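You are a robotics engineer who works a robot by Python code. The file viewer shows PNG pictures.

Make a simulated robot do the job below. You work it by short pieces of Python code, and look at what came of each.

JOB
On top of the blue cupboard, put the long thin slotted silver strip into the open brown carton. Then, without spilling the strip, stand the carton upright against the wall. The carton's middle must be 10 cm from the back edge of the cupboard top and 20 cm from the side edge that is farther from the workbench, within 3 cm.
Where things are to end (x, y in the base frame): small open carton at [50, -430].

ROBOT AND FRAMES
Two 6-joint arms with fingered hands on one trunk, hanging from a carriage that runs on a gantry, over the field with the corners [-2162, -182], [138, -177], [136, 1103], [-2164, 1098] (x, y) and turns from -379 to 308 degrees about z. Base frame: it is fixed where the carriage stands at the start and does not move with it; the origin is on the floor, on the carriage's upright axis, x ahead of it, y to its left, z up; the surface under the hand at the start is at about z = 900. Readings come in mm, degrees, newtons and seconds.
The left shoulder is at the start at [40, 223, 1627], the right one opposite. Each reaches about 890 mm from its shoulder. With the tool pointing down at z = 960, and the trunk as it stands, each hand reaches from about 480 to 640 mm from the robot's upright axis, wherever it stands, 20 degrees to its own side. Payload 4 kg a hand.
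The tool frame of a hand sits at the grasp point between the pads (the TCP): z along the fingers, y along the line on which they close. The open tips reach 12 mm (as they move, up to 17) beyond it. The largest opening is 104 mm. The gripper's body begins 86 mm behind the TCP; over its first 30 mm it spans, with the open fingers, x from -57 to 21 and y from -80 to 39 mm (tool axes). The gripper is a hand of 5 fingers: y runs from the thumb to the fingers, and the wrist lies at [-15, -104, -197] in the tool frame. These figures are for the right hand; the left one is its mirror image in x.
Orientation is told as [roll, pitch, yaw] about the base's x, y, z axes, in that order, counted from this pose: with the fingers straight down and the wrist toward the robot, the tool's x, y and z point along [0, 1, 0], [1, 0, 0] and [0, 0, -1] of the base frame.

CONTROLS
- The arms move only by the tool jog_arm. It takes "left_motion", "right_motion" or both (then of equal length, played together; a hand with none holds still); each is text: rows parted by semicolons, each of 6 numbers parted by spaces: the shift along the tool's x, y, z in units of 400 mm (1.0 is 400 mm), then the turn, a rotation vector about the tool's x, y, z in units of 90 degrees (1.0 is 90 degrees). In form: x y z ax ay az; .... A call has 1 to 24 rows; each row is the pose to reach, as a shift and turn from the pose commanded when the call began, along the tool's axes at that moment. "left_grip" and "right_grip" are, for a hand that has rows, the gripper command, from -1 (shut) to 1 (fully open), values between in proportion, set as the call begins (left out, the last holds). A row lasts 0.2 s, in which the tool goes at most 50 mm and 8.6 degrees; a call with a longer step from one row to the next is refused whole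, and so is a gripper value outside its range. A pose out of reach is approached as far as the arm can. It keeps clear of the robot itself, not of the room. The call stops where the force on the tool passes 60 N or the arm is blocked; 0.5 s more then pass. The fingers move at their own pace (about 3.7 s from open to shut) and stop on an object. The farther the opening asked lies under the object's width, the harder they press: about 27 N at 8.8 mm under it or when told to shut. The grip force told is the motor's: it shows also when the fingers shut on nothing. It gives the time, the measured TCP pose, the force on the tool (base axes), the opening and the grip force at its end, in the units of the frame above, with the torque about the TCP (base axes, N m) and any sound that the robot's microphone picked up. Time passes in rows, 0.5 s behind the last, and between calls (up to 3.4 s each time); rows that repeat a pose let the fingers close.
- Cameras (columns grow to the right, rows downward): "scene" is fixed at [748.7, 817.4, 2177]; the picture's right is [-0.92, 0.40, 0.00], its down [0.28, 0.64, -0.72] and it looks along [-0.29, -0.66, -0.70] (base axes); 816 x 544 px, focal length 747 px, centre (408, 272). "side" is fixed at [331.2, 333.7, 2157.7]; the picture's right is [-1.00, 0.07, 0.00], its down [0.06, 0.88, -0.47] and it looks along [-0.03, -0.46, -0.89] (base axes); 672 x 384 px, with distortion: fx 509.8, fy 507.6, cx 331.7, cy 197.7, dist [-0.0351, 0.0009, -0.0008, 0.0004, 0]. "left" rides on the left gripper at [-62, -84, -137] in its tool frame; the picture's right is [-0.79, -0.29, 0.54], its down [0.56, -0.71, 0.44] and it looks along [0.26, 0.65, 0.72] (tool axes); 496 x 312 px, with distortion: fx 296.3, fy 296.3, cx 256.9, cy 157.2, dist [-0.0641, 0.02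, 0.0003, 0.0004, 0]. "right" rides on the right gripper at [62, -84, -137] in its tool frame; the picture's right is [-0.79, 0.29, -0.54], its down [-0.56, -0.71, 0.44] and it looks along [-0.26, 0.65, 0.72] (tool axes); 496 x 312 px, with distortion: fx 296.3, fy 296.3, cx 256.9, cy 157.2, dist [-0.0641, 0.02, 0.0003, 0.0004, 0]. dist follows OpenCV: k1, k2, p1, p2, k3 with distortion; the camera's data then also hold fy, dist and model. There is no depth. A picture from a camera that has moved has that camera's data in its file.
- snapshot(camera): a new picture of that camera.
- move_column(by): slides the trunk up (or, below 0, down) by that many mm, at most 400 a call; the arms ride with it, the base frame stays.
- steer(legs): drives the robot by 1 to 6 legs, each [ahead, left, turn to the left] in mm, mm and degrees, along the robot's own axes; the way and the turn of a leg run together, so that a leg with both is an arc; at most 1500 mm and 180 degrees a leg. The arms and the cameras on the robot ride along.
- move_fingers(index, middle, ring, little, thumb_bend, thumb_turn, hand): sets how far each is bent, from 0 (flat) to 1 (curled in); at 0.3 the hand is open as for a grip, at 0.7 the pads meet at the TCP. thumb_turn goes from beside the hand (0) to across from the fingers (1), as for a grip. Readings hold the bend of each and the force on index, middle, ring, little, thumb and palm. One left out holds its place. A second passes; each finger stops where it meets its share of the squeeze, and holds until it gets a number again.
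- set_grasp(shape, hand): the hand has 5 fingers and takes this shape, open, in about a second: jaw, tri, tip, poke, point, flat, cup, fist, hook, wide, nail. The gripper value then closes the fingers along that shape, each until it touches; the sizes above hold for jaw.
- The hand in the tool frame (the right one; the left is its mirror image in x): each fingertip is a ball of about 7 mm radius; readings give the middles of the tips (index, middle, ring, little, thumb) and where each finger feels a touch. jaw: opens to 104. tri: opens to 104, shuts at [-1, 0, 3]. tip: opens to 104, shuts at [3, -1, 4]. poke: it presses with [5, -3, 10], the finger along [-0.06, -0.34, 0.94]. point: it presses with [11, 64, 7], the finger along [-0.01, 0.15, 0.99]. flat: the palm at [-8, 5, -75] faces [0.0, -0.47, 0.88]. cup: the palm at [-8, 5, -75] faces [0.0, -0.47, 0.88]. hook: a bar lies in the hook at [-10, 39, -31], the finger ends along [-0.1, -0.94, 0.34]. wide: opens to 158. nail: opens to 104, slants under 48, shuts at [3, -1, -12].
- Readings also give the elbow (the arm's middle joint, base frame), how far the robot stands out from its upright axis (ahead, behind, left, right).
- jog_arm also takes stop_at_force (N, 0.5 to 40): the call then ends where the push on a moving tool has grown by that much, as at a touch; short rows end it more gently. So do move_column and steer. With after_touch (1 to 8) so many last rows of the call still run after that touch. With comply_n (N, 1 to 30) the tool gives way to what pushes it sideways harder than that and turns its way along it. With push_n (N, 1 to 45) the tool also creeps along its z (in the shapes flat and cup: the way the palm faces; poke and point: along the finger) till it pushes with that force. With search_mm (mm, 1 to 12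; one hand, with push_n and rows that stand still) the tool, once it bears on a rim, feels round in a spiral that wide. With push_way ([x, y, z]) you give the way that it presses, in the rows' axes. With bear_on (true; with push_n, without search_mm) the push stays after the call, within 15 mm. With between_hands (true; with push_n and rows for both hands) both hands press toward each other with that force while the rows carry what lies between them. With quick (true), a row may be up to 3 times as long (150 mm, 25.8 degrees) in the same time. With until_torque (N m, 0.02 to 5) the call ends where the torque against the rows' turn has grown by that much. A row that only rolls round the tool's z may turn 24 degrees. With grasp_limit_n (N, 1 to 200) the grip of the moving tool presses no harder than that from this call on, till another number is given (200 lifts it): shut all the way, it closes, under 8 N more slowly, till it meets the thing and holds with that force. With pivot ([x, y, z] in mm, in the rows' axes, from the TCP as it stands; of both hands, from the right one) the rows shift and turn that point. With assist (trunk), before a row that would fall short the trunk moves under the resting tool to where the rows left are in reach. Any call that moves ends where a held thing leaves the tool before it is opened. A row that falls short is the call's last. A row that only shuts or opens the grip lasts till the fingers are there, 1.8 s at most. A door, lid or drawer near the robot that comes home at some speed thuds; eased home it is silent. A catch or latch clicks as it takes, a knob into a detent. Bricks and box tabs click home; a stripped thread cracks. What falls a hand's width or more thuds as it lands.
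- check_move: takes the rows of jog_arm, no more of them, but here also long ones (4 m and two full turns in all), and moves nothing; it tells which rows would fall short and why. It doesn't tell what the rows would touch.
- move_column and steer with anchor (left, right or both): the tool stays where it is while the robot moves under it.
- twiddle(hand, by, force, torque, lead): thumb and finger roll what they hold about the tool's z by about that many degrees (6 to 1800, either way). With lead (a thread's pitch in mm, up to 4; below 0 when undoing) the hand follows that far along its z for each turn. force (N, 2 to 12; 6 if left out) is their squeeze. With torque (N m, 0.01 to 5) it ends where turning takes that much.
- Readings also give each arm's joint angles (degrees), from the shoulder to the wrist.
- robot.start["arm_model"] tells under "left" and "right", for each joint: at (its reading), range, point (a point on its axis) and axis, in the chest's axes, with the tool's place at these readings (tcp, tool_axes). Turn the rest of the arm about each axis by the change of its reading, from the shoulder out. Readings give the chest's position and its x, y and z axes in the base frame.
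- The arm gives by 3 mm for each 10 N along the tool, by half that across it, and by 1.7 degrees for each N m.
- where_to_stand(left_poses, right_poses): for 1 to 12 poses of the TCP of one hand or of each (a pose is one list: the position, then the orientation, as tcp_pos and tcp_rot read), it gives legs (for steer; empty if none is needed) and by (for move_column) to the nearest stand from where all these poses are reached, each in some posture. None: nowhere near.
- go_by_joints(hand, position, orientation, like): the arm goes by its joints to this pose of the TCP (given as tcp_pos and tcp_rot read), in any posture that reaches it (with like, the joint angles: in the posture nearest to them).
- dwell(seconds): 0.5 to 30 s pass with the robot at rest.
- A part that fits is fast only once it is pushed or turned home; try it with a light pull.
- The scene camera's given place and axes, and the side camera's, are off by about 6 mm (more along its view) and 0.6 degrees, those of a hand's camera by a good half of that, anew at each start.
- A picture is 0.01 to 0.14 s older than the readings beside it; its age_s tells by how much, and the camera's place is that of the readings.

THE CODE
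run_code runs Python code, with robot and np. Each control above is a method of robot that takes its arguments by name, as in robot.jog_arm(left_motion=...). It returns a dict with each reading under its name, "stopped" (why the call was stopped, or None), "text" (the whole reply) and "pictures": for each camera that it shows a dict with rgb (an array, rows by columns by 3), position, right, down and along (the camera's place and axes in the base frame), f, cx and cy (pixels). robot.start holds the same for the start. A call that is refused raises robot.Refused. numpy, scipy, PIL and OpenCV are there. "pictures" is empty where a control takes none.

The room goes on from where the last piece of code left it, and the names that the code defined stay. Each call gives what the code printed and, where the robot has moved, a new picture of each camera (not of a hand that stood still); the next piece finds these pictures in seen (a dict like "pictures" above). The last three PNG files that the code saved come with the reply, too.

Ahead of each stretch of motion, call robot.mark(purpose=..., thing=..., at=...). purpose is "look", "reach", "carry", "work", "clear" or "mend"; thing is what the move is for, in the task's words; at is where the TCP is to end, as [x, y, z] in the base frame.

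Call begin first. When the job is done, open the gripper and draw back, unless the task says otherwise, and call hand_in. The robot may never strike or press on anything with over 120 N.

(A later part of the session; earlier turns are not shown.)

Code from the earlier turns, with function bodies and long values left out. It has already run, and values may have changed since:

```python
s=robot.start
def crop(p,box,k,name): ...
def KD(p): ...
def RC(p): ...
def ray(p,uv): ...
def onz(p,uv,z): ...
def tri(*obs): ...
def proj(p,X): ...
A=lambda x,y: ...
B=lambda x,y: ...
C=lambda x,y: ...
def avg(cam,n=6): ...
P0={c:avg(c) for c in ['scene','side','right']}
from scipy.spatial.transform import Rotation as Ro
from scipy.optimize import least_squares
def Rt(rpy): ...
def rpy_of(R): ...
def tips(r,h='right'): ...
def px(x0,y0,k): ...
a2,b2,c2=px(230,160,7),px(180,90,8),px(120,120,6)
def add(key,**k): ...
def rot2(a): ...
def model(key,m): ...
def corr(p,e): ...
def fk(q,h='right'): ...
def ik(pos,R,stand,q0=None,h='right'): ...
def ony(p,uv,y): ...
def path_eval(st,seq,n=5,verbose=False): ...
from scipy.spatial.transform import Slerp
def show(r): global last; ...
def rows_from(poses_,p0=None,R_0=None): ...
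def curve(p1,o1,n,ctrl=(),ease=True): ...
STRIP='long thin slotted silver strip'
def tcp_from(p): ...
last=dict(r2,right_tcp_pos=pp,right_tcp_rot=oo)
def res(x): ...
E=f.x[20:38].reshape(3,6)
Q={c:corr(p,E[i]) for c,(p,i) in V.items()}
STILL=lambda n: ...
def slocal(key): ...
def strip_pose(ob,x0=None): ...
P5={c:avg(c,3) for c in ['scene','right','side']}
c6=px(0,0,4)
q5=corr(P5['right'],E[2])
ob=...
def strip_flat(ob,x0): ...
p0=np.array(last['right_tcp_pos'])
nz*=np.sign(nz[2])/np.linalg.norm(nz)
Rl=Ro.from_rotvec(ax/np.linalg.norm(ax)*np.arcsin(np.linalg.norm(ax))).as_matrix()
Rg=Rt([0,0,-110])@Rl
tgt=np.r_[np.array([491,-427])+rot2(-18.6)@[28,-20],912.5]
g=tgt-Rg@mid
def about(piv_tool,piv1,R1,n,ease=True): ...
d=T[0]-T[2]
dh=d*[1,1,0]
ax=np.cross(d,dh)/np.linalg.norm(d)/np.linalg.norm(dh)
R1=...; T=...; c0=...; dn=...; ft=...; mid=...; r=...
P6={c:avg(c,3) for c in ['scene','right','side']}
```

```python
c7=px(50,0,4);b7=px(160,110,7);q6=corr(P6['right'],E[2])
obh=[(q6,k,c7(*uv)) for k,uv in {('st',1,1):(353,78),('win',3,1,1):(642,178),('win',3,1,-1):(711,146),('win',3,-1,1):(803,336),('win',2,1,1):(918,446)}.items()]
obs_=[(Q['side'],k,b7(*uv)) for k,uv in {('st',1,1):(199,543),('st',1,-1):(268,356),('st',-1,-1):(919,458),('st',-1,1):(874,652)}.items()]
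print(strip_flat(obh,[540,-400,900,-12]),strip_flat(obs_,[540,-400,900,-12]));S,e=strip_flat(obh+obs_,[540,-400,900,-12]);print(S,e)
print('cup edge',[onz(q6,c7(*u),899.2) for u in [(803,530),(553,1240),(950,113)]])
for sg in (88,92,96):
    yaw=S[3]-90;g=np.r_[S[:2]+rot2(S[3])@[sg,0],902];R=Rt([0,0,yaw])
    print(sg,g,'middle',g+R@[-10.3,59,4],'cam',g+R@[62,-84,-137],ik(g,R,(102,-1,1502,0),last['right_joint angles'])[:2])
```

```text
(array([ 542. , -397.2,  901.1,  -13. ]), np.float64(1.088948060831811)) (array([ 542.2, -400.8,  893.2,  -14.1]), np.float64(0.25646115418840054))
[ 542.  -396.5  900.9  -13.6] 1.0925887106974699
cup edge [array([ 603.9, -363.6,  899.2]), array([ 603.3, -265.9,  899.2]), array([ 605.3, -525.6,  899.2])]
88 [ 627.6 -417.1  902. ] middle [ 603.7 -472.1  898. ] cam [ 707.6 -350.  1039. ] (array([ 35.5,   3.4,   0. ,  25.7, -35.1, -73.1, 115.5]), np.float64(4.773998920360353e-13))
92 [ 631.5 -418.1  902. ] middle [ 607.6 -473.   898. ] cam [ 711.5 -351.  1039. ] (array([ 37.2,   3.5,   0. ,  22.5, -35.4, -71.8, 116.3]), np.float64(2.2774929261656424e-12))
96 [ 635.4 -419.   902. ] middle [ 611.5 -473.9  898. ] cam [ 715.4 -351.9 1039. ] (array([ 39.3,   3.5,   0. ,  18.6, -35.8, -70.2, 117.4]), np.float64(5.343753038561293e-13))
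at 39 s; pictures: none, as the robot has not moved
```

```python
og=[0,0,S[3]-90];g=np.r_[S[:2]+rot2(S[3])@[97,0],903]
robot.mark(purpose='reach',thing=STRIP,at=[float(v) for v in g])
p0=np.array(last['right_tcp_pos'])
show(robot.jog_arm(right_motion=rows_from(curve([612,-386,928],og,7,ctrl=[p0+[0,0,35]]))))
show(robot.set_grasp(shape='tri',hand='right'))
show(robot.jog_arm(right_motion=rows_from(curve(g+[0,0,15],og,5)),right_grip=1))
print(tips(last))
P7={c:avg(c,3) for c in ['scene','right','side']}
print(tcp_from(P7['right']))
crop(P7['right'],(50,0,450,312),4,'c.png');crop(P7['scene'],(160,220,360,360),6,'b.png')
```

```text
stopped: None
  time 41.0
  right_tcp_pos [612.2, -383.2, 922.7]
  right_tcp_rot [-0.5, 1.2, -103.2]
  right_force [-0.1, 0.2, -0.2]
  right_moment [0.02, 0.03, 0.02]
  right_opening 0.0
  right_finger_force 0.1
  right_finger forces [0.1, 0.0, 0.1, 0.0, 0.0, 0.0]
  right_fingertips [[15.2, 95.6, -24.0], [-9.7, 104.0, -16.0], [-36.0, 97.8, -24.1], [-58.9, 74.5, -36.3], [40.4, 57.4, -47.3]]
  right_joint angles [27.4, 1.0, 0.0, 45.0, -34.0, -83.2, 110.0]
  right_elbow [326.6, -228.0, 1213.4]
  chest position [102.3, -0.9, 1501.7]
  robot x, y, heading [101.6, 1.1, 0.1]
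  * right joints allow a turn about the tool's z of [20.0, -180.0]
stopped: None
  time 41.9
  right_tcp_pos [611.8, -382.9, 922.5]
  right_tcp_rot [-0.5, 1.2, -103.1]
  right_force [0.0, 0.7, 0.6]
  right_moment [0.0, -0.01, 0.0]
  right_opening 97.4
  right_finger_force 0.1
  right_finger forces [0.1, 0.1, 0.1, 0.0, 0.0, 0.1]
  right_fingertips [[11.0, 60.1, 2.1], [-10.5, 60.0, 4.2], [-25.9, -7.5, -48.9], [-42.4, -9.3, -55.3], [7.3, -52.5, 4.2]]
  right_joint angles [27.3, 1.0, 0.0, 45.0, -34.1, -83.1, 110.0]
  right_elbow [326.6, -228.0, 1213.4]
  chest position [102.2, -0.8, 1501.7]
  robot x, y, heading [101.6, 1.1, 0.1]
stopped: None
  time 43.5
  right_tcp_pos [636.3, -420.9, 917.9]
  right_tcp_rot [-0.2, 0.2, -103.6]
  right_force [0.0, -0.5, -0.5]
  right_moment [0.0, -0.03, 0.01]
  right_opening 100.2
  right_finger_force 0.1
  right_finger forces [0.0, 0.0, 0.0, 0.1, 0.0, 0.0]
  right_fingertips [[10.3, 57.9, 3.5], [-9.9, 58.3, 4.5], [-26.0, -7.9, -55.1], [-41.7, -10.4, -61.4], [-0.2, -58.6, 2.0]]
  right_joint angles [36.4, 3.9, 0.0, 27.5, -34.1, -75.2, 113.4]
  right_elbow [368.8, -247.1, 1244.0]
  chest position [102.2, -0.9, 1501.7]
  robot x, y, heading [101.6, 1.1, 0.1]
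  * right joints allow a turn about the tool's z of [10.0, -160.0]
[[ 632.7 -479.6  914.2]
 [ 613.  -475.2  913.2]
 [ 613.  -407.3  973.1]
 [ 598.4 -401.2  979.5]
 [ 649.9 -363.9  916.1]]
(array([ 637.3, -418.4,  916. ]), array([  -0.2,    0.3, -103.8]))
at 44 s; pictures: scene, right, side, c.png, b.png
```

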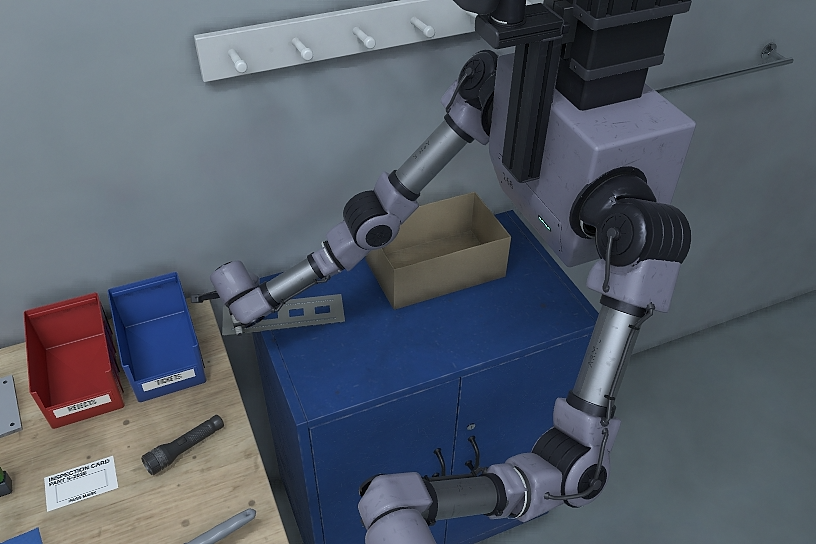

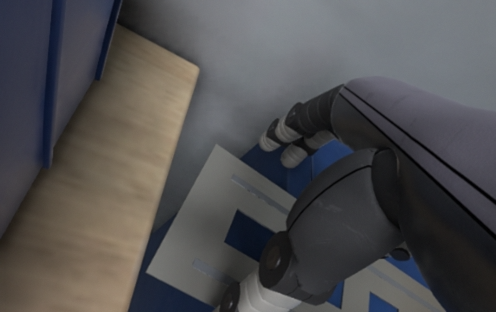

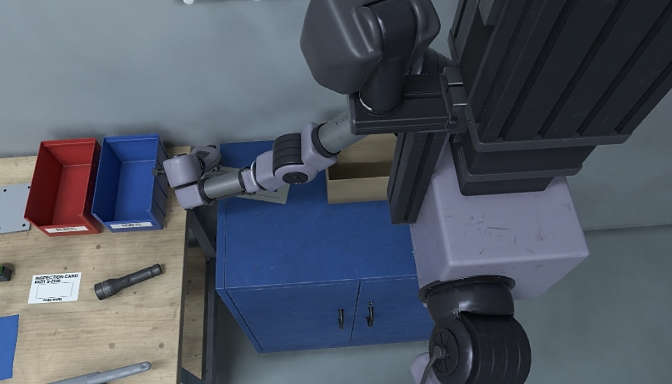

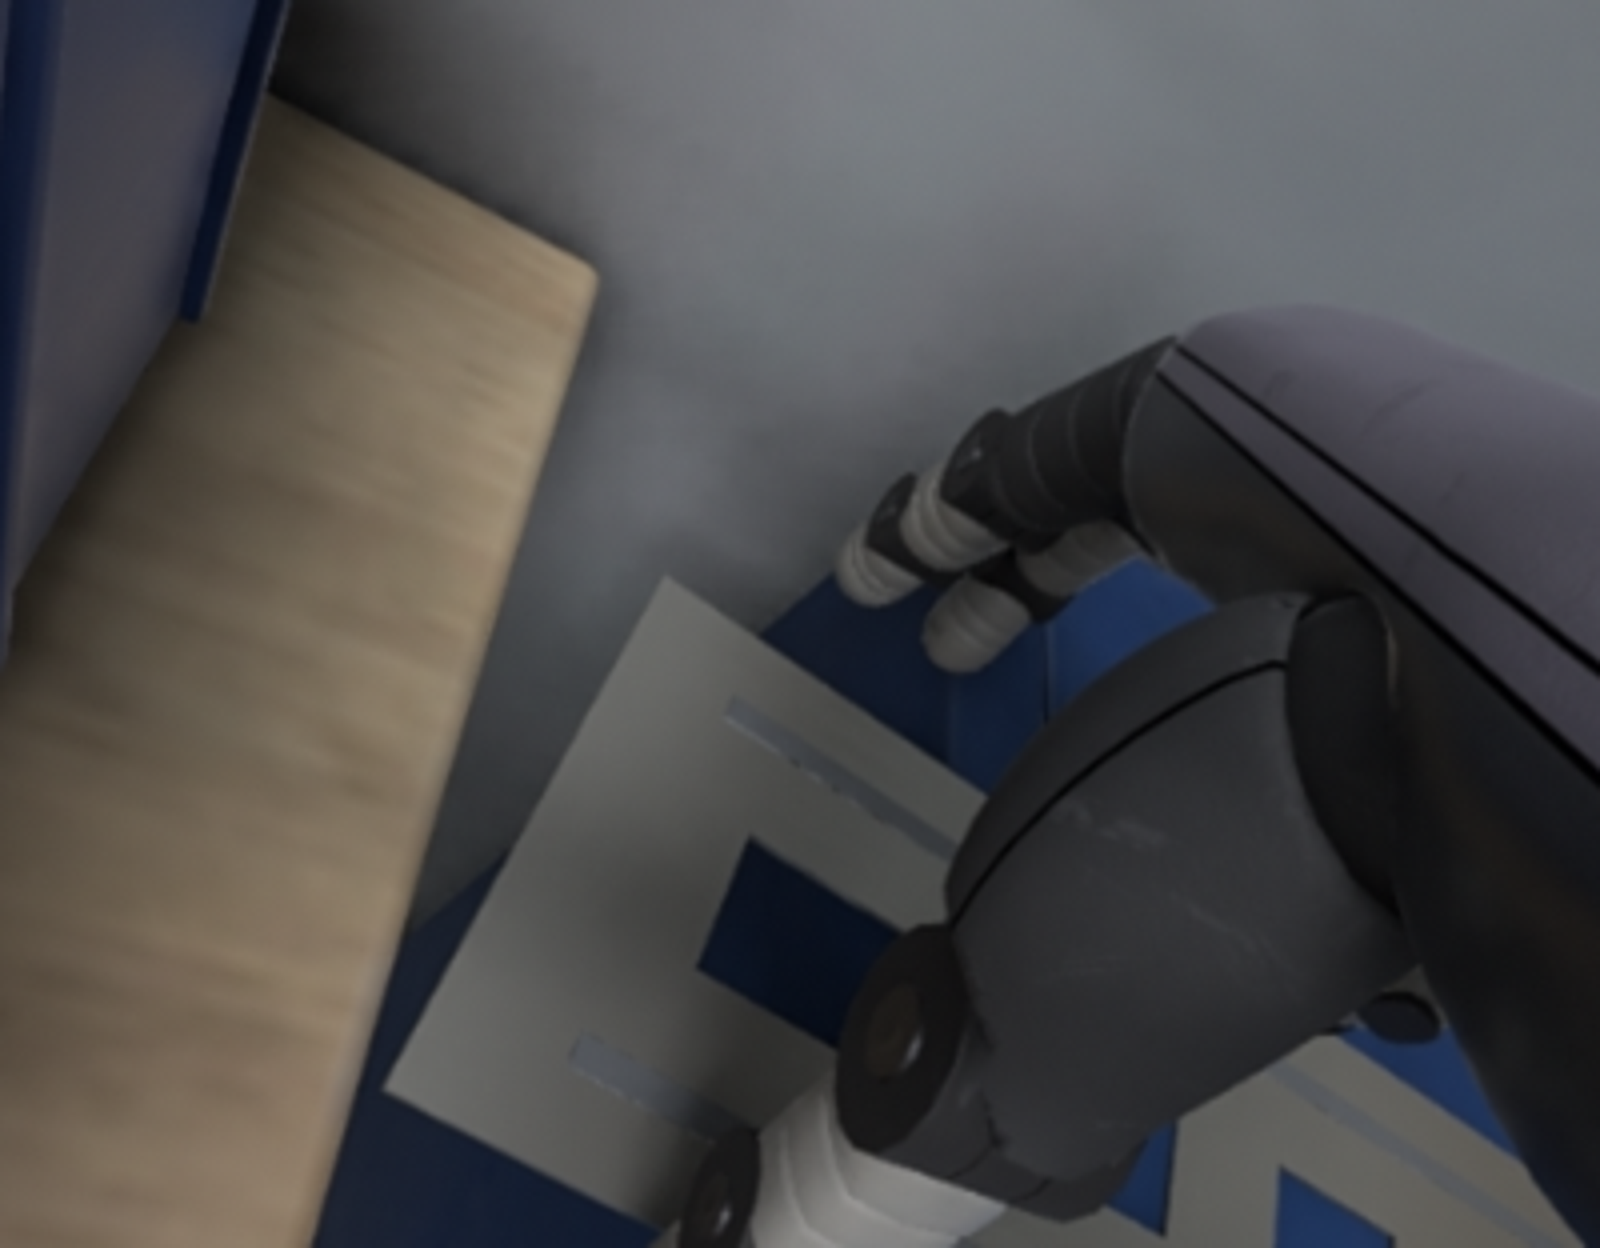

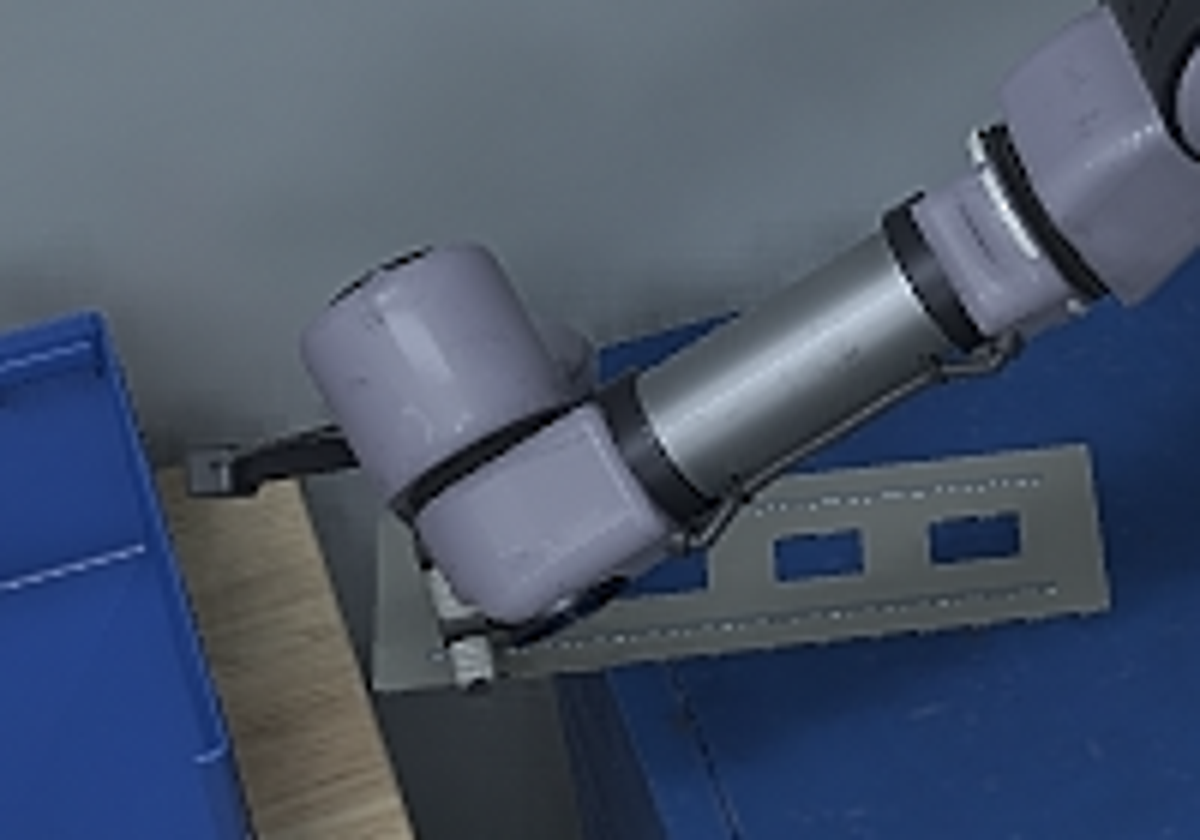

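```python
q7=corr(P7['right'],E[2]);a7=px(160,220,6)
obh=[(q7,k,c7(*uv)) for k,uv in {('st',1,1):(382,1089),('st',1,-1):(665,573),('win',3,1,1):(695,968),('win',3,1,-1):(751,835),('win',1,1,-1):(1281,1165),('win',2,-1,-1):(1167,1237)}.items()]
print([onz(q7,c7(*u),900.5) for u in [(1281,1165),(1167,1237)]])
obh=obh[:4]+[(q7,('win',0,1,-1),c7(1281,1165)),(q7,('win',1,-1,1),c7(1167,1237))]
obc=[(Q['scene'],k,a7(*uv)) for k,uv in {('st',1,1):(372,691),('st',-1,-1):(1088,445),('st',-1,1):(1110,608)}.items()]
S7,e=strip_flat(obh,[540,-400,900,-12]);print(S7,e,strip_flat(obh+obc,[540,-400,900,-12]))
pp,oo=tcp_from(P7['right']);T=tips(dict(last,right_tcp_pos=pp,right_tcp_rot=oo))
print([np.r_[rot2(-S7[3])@(t[:2]-S7[:2]),t[2]-S7[2]] for t in T[[0,1,4]]],T[1])
print('cup edge',[onz(q7,c7(*u),899.5) for u in [(950,690),(950,755)]])
```

```text
[array([ 524.4, -399.3,  900.5]), array([ 555.8, -382.5,  900.5])]
[ 525.2 -416.6  848.4  -10.5] 16.542378331853058 (array([ 527.6, -416.2,  853. ,  -10.1]), np.float64(16.844532974192873))
[array([117.5, -39.7,  63.8]), array([ 97.3, -38.9,  62.9]), array([113.7,  77.2,  66. ])] [ 613.8 -472.7  911.3]
cup edge [array([ 606. , -470.7,  899.5]), array([ 605.3, -456.9,  899.5])]
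at 44 s; pictures: none, as the robot has not moved
```

```python
obh=obh[:4]+[(q7,('win',1,1,1),c7(1281,1165)),(q7,('win',2,-1,1),c7(1167,1237))]
obh[4]=(q7,('win',1,1,-1),c7(1281,1165))
S7,e=strip_flat(obh,[540,-400,900,-12]);print(S7,e,strip_flat(obh+obc,[540,-400,900,-12]))
print([np.r_[rot2(-S7[3])@(t[:2]-S7[:2]),t[2]-S7[2]] for t in T[[0,1,4]]],T[1])
```

```text
[ 541.8 -390.6  901.7  -13.3] 0.9148671187691662 (array([ 541.7, -390.7,  901.6,  -13.3]), np.float64(1.0062956764927264))
[array([109.1, -63.1,  10.5]), array([ 88.9, -63.3,   9.6]), array([99.7, 53.5, 12.7])] [ 613.8 -472.7  911.3]
at 44 s; pictures: none, as the robot has not moved
```

```python
g=np.array(last['right_tcp_pos'])+[0.8,4.7,-14.5]
robot.mark(purpose='reach',thing=STRIP,at=[float(v) for v in g])
r=show(robot.jog_arm(right_motion=rows_from(curve(g,[0,0,-103.2],3,ctrl=[g+[0,0,13]])),stop_at_force=3))
if r['stopped'] is None:
    r=show(robot.jog_arm(right_motion=STILL(2),right_grip=-1,grasp_limit_n=20))
P8={c:avg(c,3) for c in ['scene','right']}
print(tcp_from(P8['right']))
crop(P8['right'],(50,0,450,312),4,'c.png');crop(P8['scene'],(160,220,360,360),6,'b.png')
```

```text
stopped: None
  time 44.7
  right_tcp_pos [636.9, -416.0, 903.6]
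  right_tcp_rot [0.2, 0.0, -103.1]
  right_force [0.7, -0.2, -0.5]
  right_moment [-0.01, 0.02, 0.01]
  right_opening 100.2
  right_finger_force 0.0
  right_finger forces [0.0, 0.0, 0.0, 0.1, 0.0, 0.1]
  right_fingertips [[10.3, 57.9, 3.5], [-9.9, 58.3, 4.5], [-26.0, -7.9, -55.1], [-41.7, -10.4, -61.4], [-0.2, -58.6, 2.0]]
  right_joint angles [38.9, 3.4, 0.0, 19.7, -35.9, -70.5, 116.9]
  right_elbow [381.8, -244.3, 1252.6]
  chest position [102.1, -0.9, 1501.7]
  robot x, y, heading [101.6, 1.1, 0.1]
  * right joints allow a turn about the tool's z of [0.0, -150.0]
stopped: None
  time 46.6
  right_tcp_pos [637.1, -415.9, 903.8]
  right_tcp_rot [0.2, 0.3, -103.1]
  right_force [-0.1, -0.6, 1.8]
  right_moment [0.04, -0.03, 0.04]
  right_opening 75.8
  right_finger_force 20.1
  right_finger forces [15.4, 5.0, 0.1, 0.0, 19.7, 0.0]
  right_fingertips [[10.2, 44.6, 2.8], [-9.6, 38.3, 3.5], [-25.8, -7.3, -62.1], [-43.1, -10.6, -67.2], [-1.2, -49.1, 2.9]]
  right_joint angles [38.7, 3.4, 0.0, 20.1, -35.8, -70.6, 116.7]
  right_elbow [381.2, -244.3, 1251.7]
  chest position [102.2, -0.9, 1501.7]
  robot x, y, heading [101.6, 1.1, 0.1]
  * left_mean force [-0.15, 0.12, 0.05]
  * right_mean force [-0.06, 0.0, 0.22]
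  * right_touch [[10.0, 43.7, -10.2], [-10.2, 44.9, -11.0], None, None, [-0.6, -45.1, 1.2]]
  * right joints allow a turn about the tool's z of [0.0, -150.0]
(array([ 637.9, -414.1,  902.1]), array([   0.2,    0.4, -103.3]))
at 47 s; pictures: scene, right, side, c.png, b.png
```

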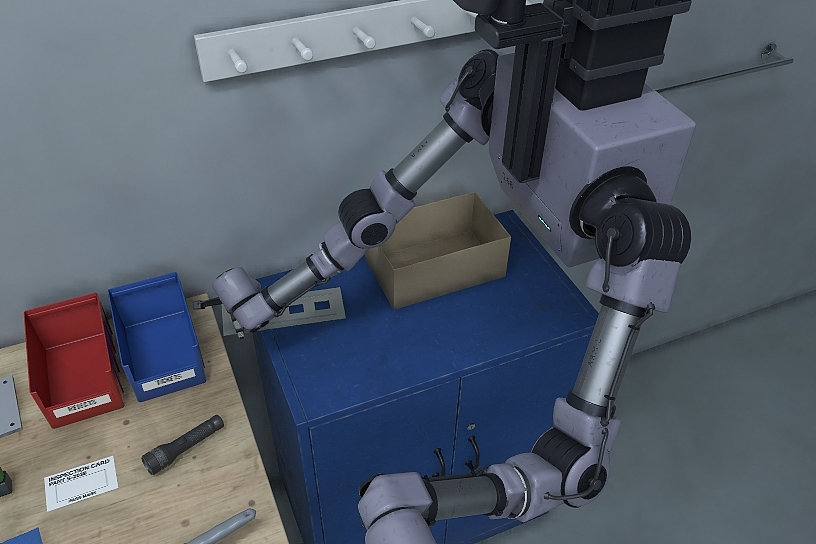

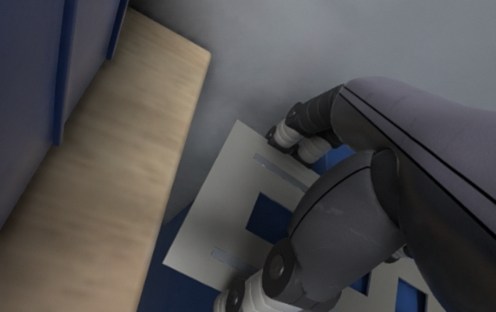

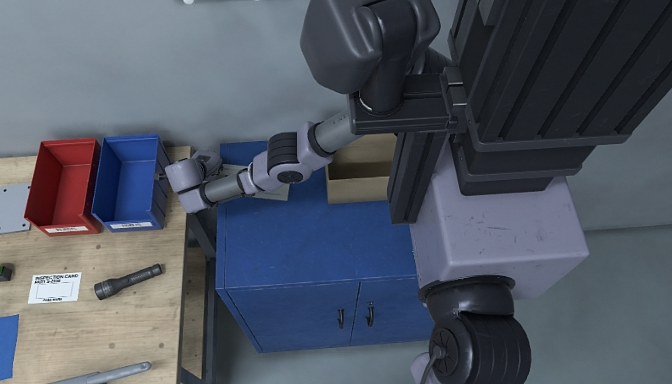

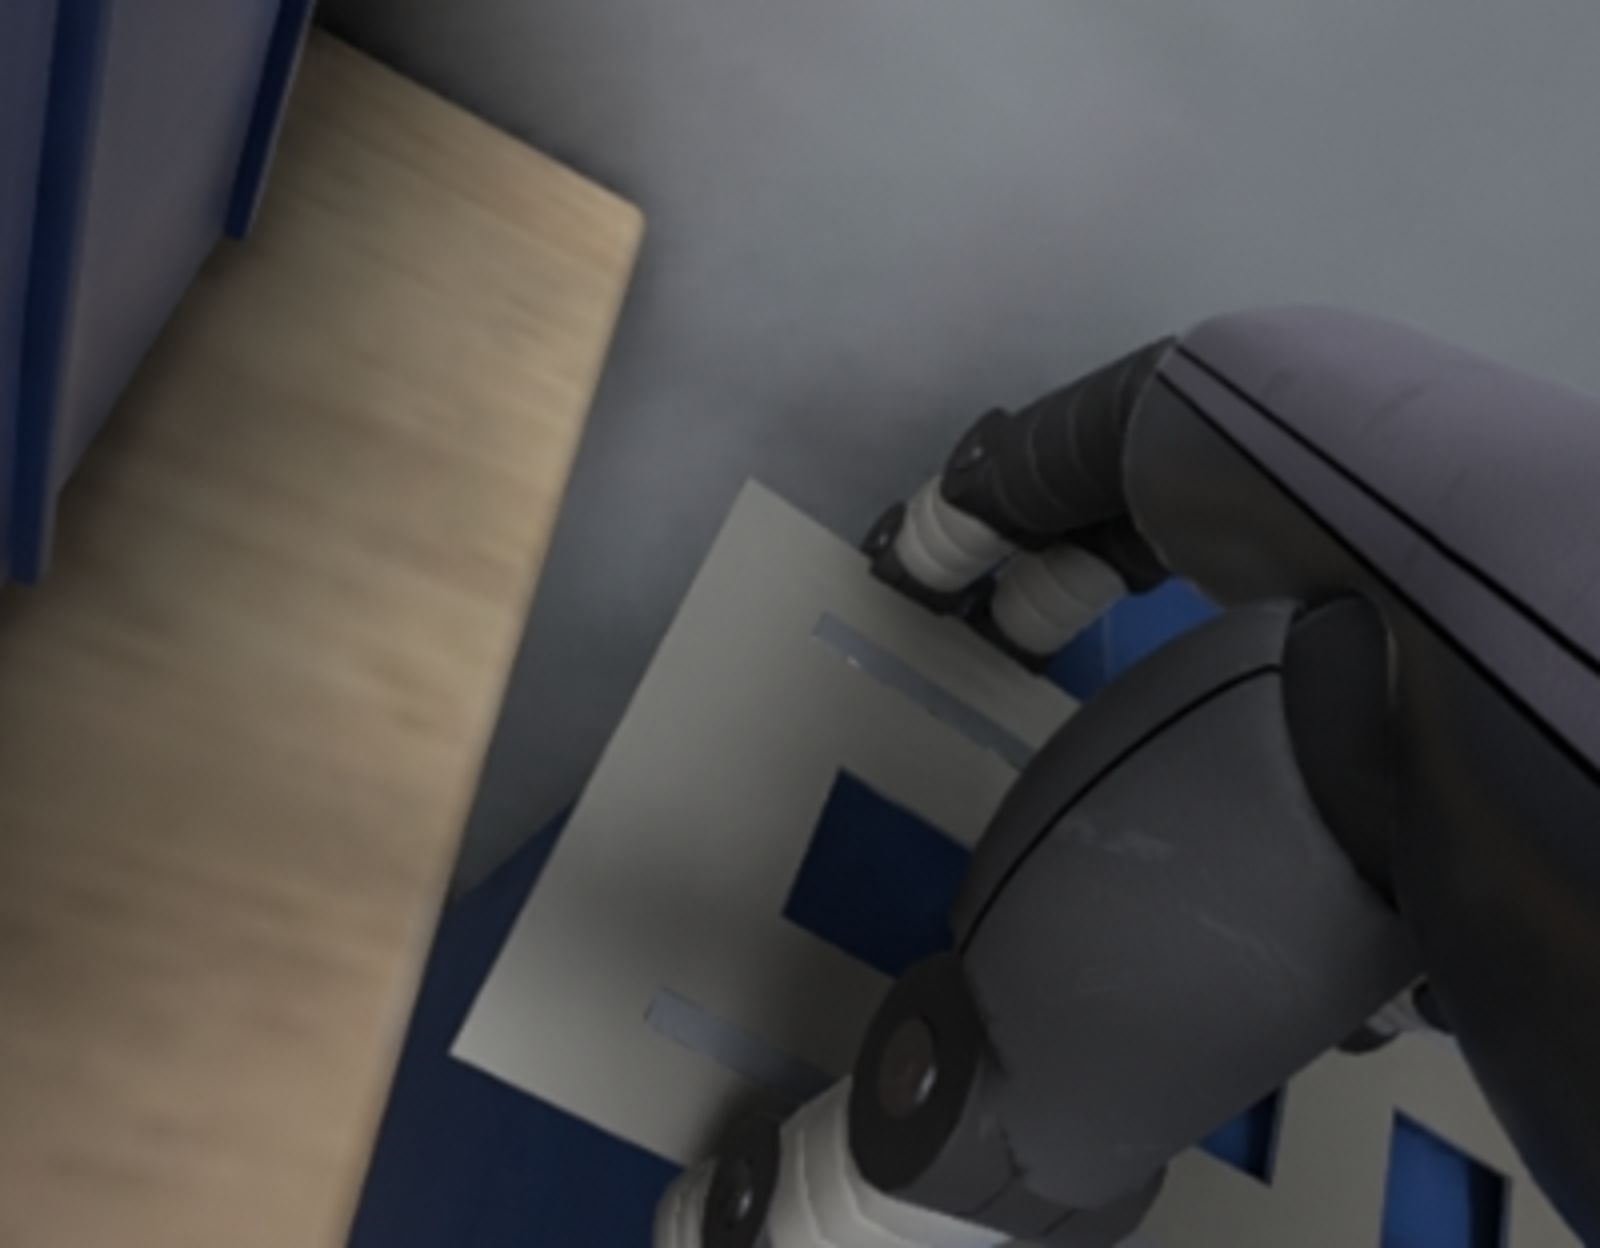

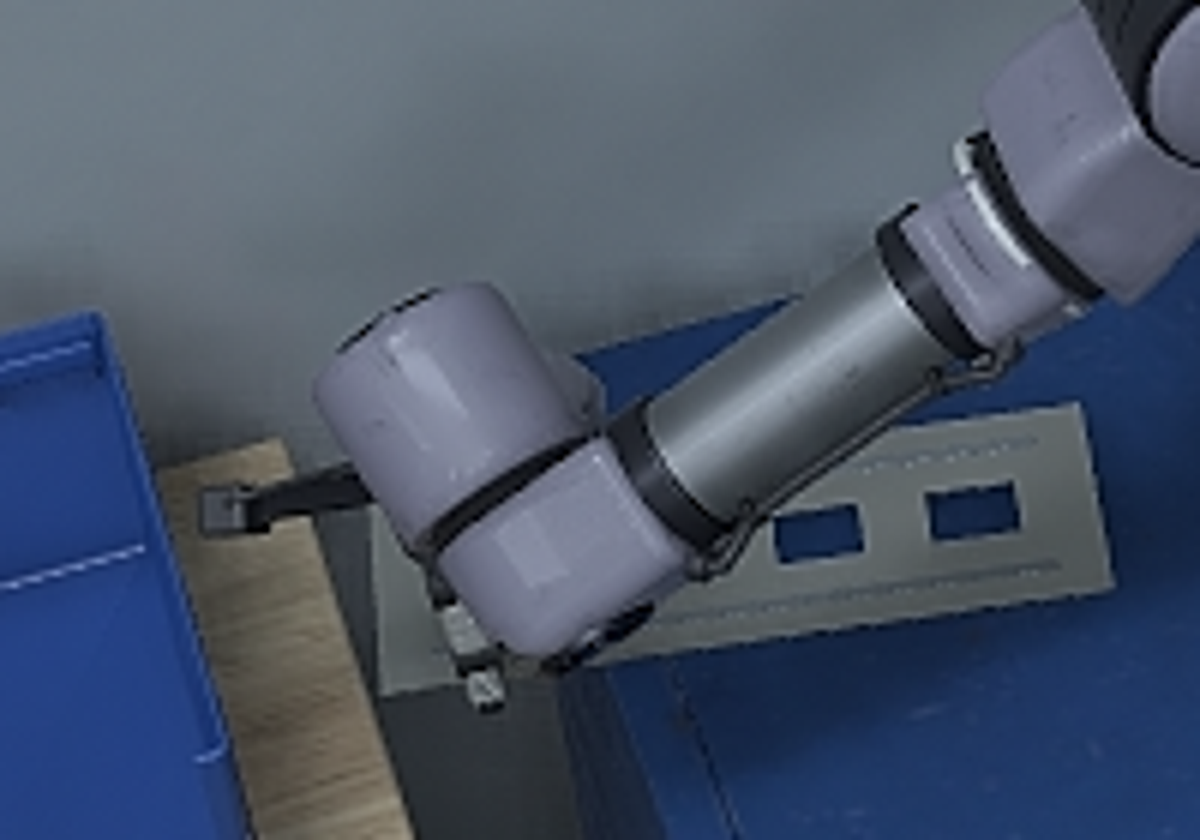

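```python
q8=corr(P8['right'],E[2])
obh=[(q8,k,c7(*uv)) for k,uv in {('st',1,1):(448,1052),('st',1,-1):(750,476),('win',3,1,1):(780,914),('win',3,1,-1):(839,765),('win',1,1,-1):(1394,1107),('win',1,-1,-1):(1510,1176),('win',2,-1,1):(1271,1188)}.items()]
obc=[(Q['scene'],k,a7(*uv)) for k,uv in {('st',1,1):(380,698),('st',-1,-1):(1080,401),('st',-1,1):(1115,587)}.items()]
for o in obh[4:]: print(o[1],rot2(13.3)@(onz(q8,o[2],908)[:2]-S7[:2]),slocal(o[1]))
X,e=strip_pose(obh[:4]+obc,np.r_[S7[:3],0,0,S7[3]]);print(X,e)
Rs_=Ro.from_euler('xyz',X[3:],degrees=True).as_matrix()
for k in [('win',1,1,1),('win',1,1,-1),('win',2,-1,1)]: print(k,(proj(q8,X[:3]+Rs_@slocal(k))[0]-[50,0]+.5)*4-.5)
```

```text
('win', 1, 1, -1) [-17.8 -18.3] [-13.2 -11.7   0. ]
('win', 1, -1, -1) [-51.9 -20.1] [-47.4 -11.7   0. ]
('win', 2, -1, 1) [12.1  8.9] [13.2 11.7  0. ]
[ 538.7 -395.6  907.3  -10.5    0.4  -10.7] 0.5799555006086905
('win', 1, 1, 1) [1371.1 1236.9]
('win', 1, 1, -1) [1389.7 1100.3]
('win', 2, -1, 1) [1263.2 1178.6]
at 47 s; pictures: none, as the robot has not moved
```

```python
X,e=strip_pose(obh+obc,X);print(X,e)
pp,oo=tcp_from(P8['right']);Rh=Rt(oo);hold_p=Rh.T@(X[:3]-pp);hold_R=Rh.T@Ro.from_euler('xyz',X[3:],degrees=True).as_matrix();print(hold_p)
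robot.mark(purpose='carry',thing=STRIP,at=[248,-403,920])
p0=np.array(last['right_tcp_pos']);yaw=last['right_tcp_rot'][2]+0.5-X[5]
rows=rows_from(curve([585,-400,1075],[-3,0,yaw],11,ctrl=[p0+[-5,0,30],[580,-400,940]]))
c=robot.check_move(right_motion=rows)['text'];assert c.startswith('every row'),c
r=show(robot.jog_arm(right_motion=rows))
P9={c:avg(c,3) for c in ['scene','right']}
crop(P9['right'],(50,0,450,312),4,'c.png')
```

```text
[ 539.3 -394.5  908.5   -9.1    0.3  -10.9] 0.9243241870534575
[-100.5    3.6   -6.8]
stopped: stopped in row 9 (right hand): the held thing left the tool; the commanded pose is now the measured one
  time 48.8
  right_tcp_pos [586.9, -398.5, 1028.4]
  right_tcp_rot [-2.4, -0.2, -93.2]
  right_force [0.6, -0.3, 0.5]
  right_moment [0.0, 0.0, 0.01]
  right_opening 32.9
  right_finger_force 0.1
  right_finger forces [0.0, 0.1, 0.0, 0.0, 0.0, 0.0]
  right_fingertips [[8.7, 22.9, 4.0], [-10.1, 28.3, 2.9], [-26.0, -7.8, -56.2], [-41.6, -9.8, -61.8], [0.7, -20.0, 2.6]]
  right_joint angles [18.5, 2.8, 0.0, 77.3, -34.9, -98.2, 87.1]
  right_elbow [281.0, -241.6, 1186.8]
  chest position [102.3, -0.9, 1501.7]
  robot x, y, heading [101.6, 1.1, 0.1]
  * right joints allow a turn about the tool's z of [40.0, -200.0]
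  * stopped in row 9 (right hand) the held thing left the tool; the commanded pose is now the measured one
at 50 s; pictures: scene, right, side, c.png
```

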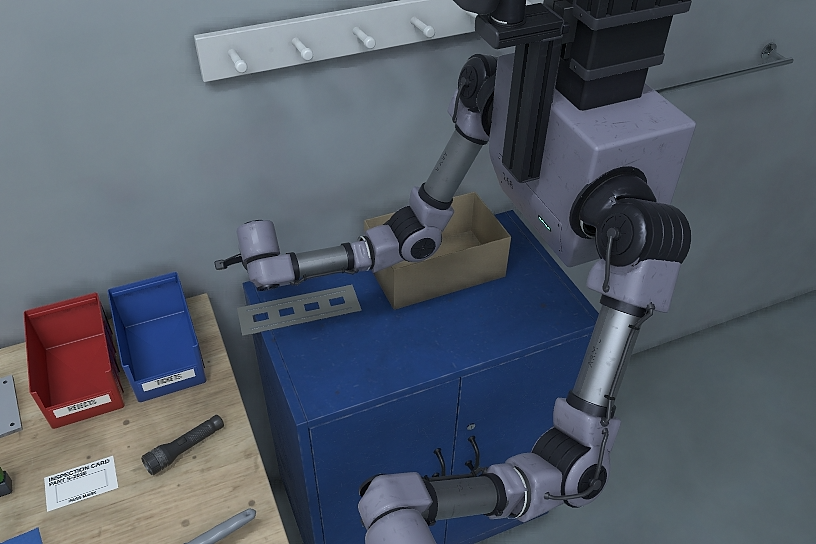

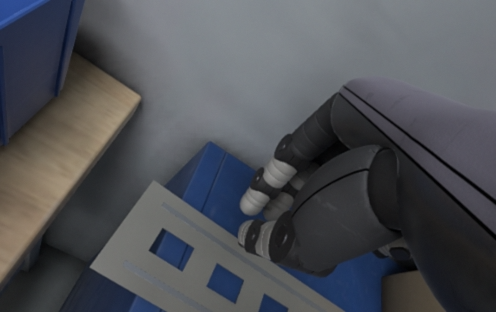

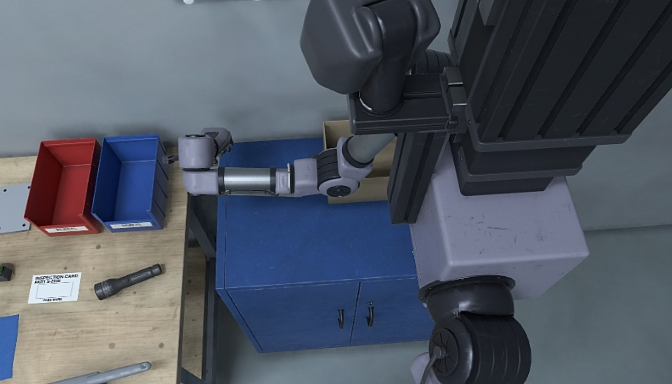

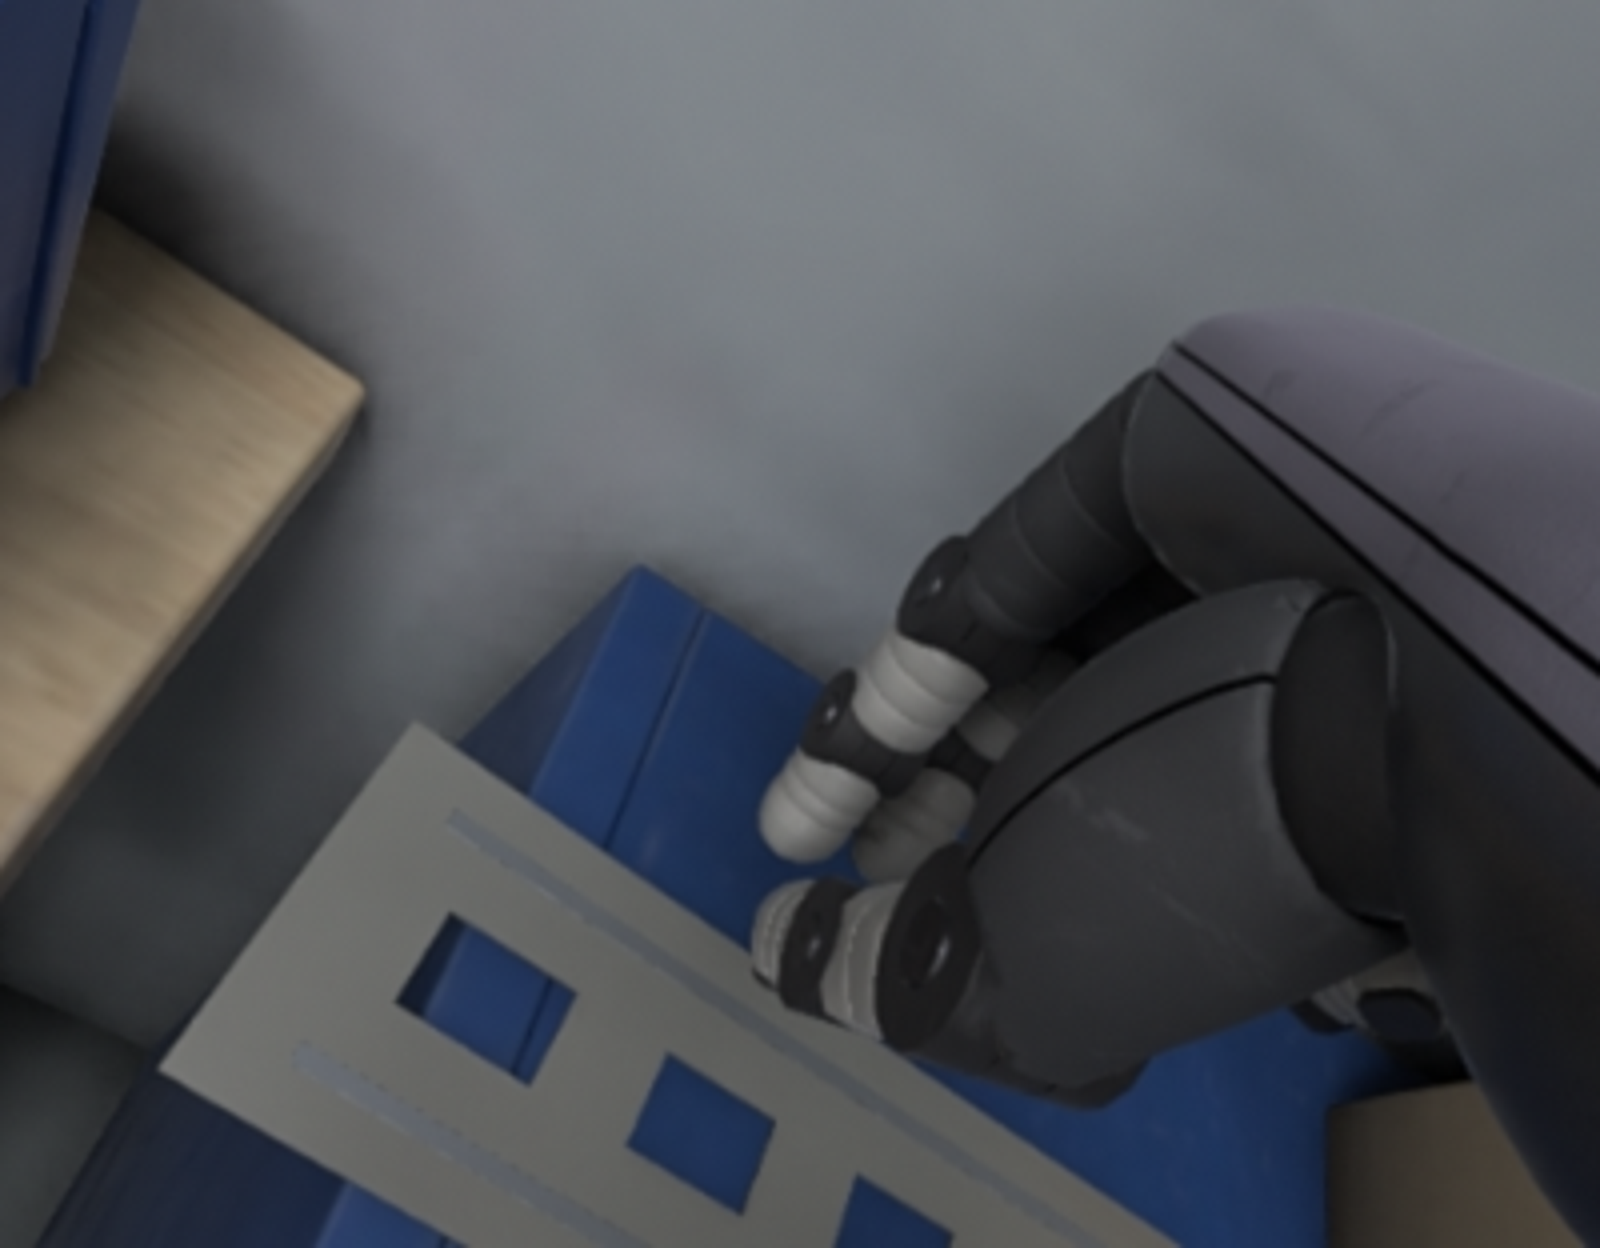

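```python
q9=corr(P9['right'],E[2])
obh=[(q9,k,c7(*uv)) for k,uv in {('st',1,1):(157,1069),('st',1,-1):(415,719),('win',3,1,1):(392,1001),('win',3,1,-1):(450,910),('win',3,-1,-1):(578,992),('win',3,-1,1):(529,1086),('win',2,1,1):(625,1144),('win',2,1,-1):(668,1051),('win',2,-1,-1):(777,1122),('win',2,-1,1):(742,1217),('win',1,1,-1):(857,1172)}.items()]
S9,e=strip_flat(obh,[510,-390,900,-8]);print(S9,e)
print('cup edge',[onz(q9,c7(*u),899.5) for u in [(530,795),(345,1185),(640,567)]])
Rs=Rt(s['right_tcp_rot']);tl=lambda x:Rs.T@(x-s['right_tcp_pos'])
for n,ua,ub in [('thumb tip',(1151,243),(1240,287)),('IP',(1130,207),(1218,264)),('prox',(1116,178),(1201,238)),('MP',(1108,137),(1180,203)),('base',(1062,55),(1130,130)),('index tip',(787,358),(828,340)),('DIP',(806,322),(848,324)),('PIP',(832,245),(868,268))]:
    x,r_=tri((Q['scene'],a2(*ua)),(Q['side'],b2(*ub)))
    o,d=ray(Q['scene'],a2(*ua));o=tl(o);d=Rs.T@d;xx=0 if n in('thumb tip','IP','prox','MP','base') else 11
    print(n,tl(x),o+d*(xx-o[0])/d[0])
crop(P0['scene'],(320,130,420,225),12,'a.png');crop(P0['right'],(200,130,420,312),6,'b.png')
```

```text
[ 502.7 -392.1  901.9   -5.6] 0.9162968310753001
cup edge [array([ 604.3, -449.9,  899.5]), array([ 603.9, -355.9,  899.5]), array([ 604.6, -529.1,  899.5])]
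thumb tip [  3.  -60.3   0.2] [  0.  -61.6   2.7]
IP [  6.3 -53.1 -17.3] [  0.  -54.7 -12.9]
prox [  6.  -48.5 -29.4] [  0.  -50.2 -25.1]
MP [  9.5 -43.4 -49.1] [  0.  -47.8 -40.9]
base [  8.  -30.1 -81. ] [  0.  -33.5 -74.4]
index tip [11.  58.7  3.5] [11.  58.9  3.2]
DIP [ 15.   52.6 -10.6] [11.  52.4 -8.4]
PIP [ 16.9  44.5 -38.6] [ 11.   43.2 -34.4]
at 50 s; pictures: a.png, b.png
```

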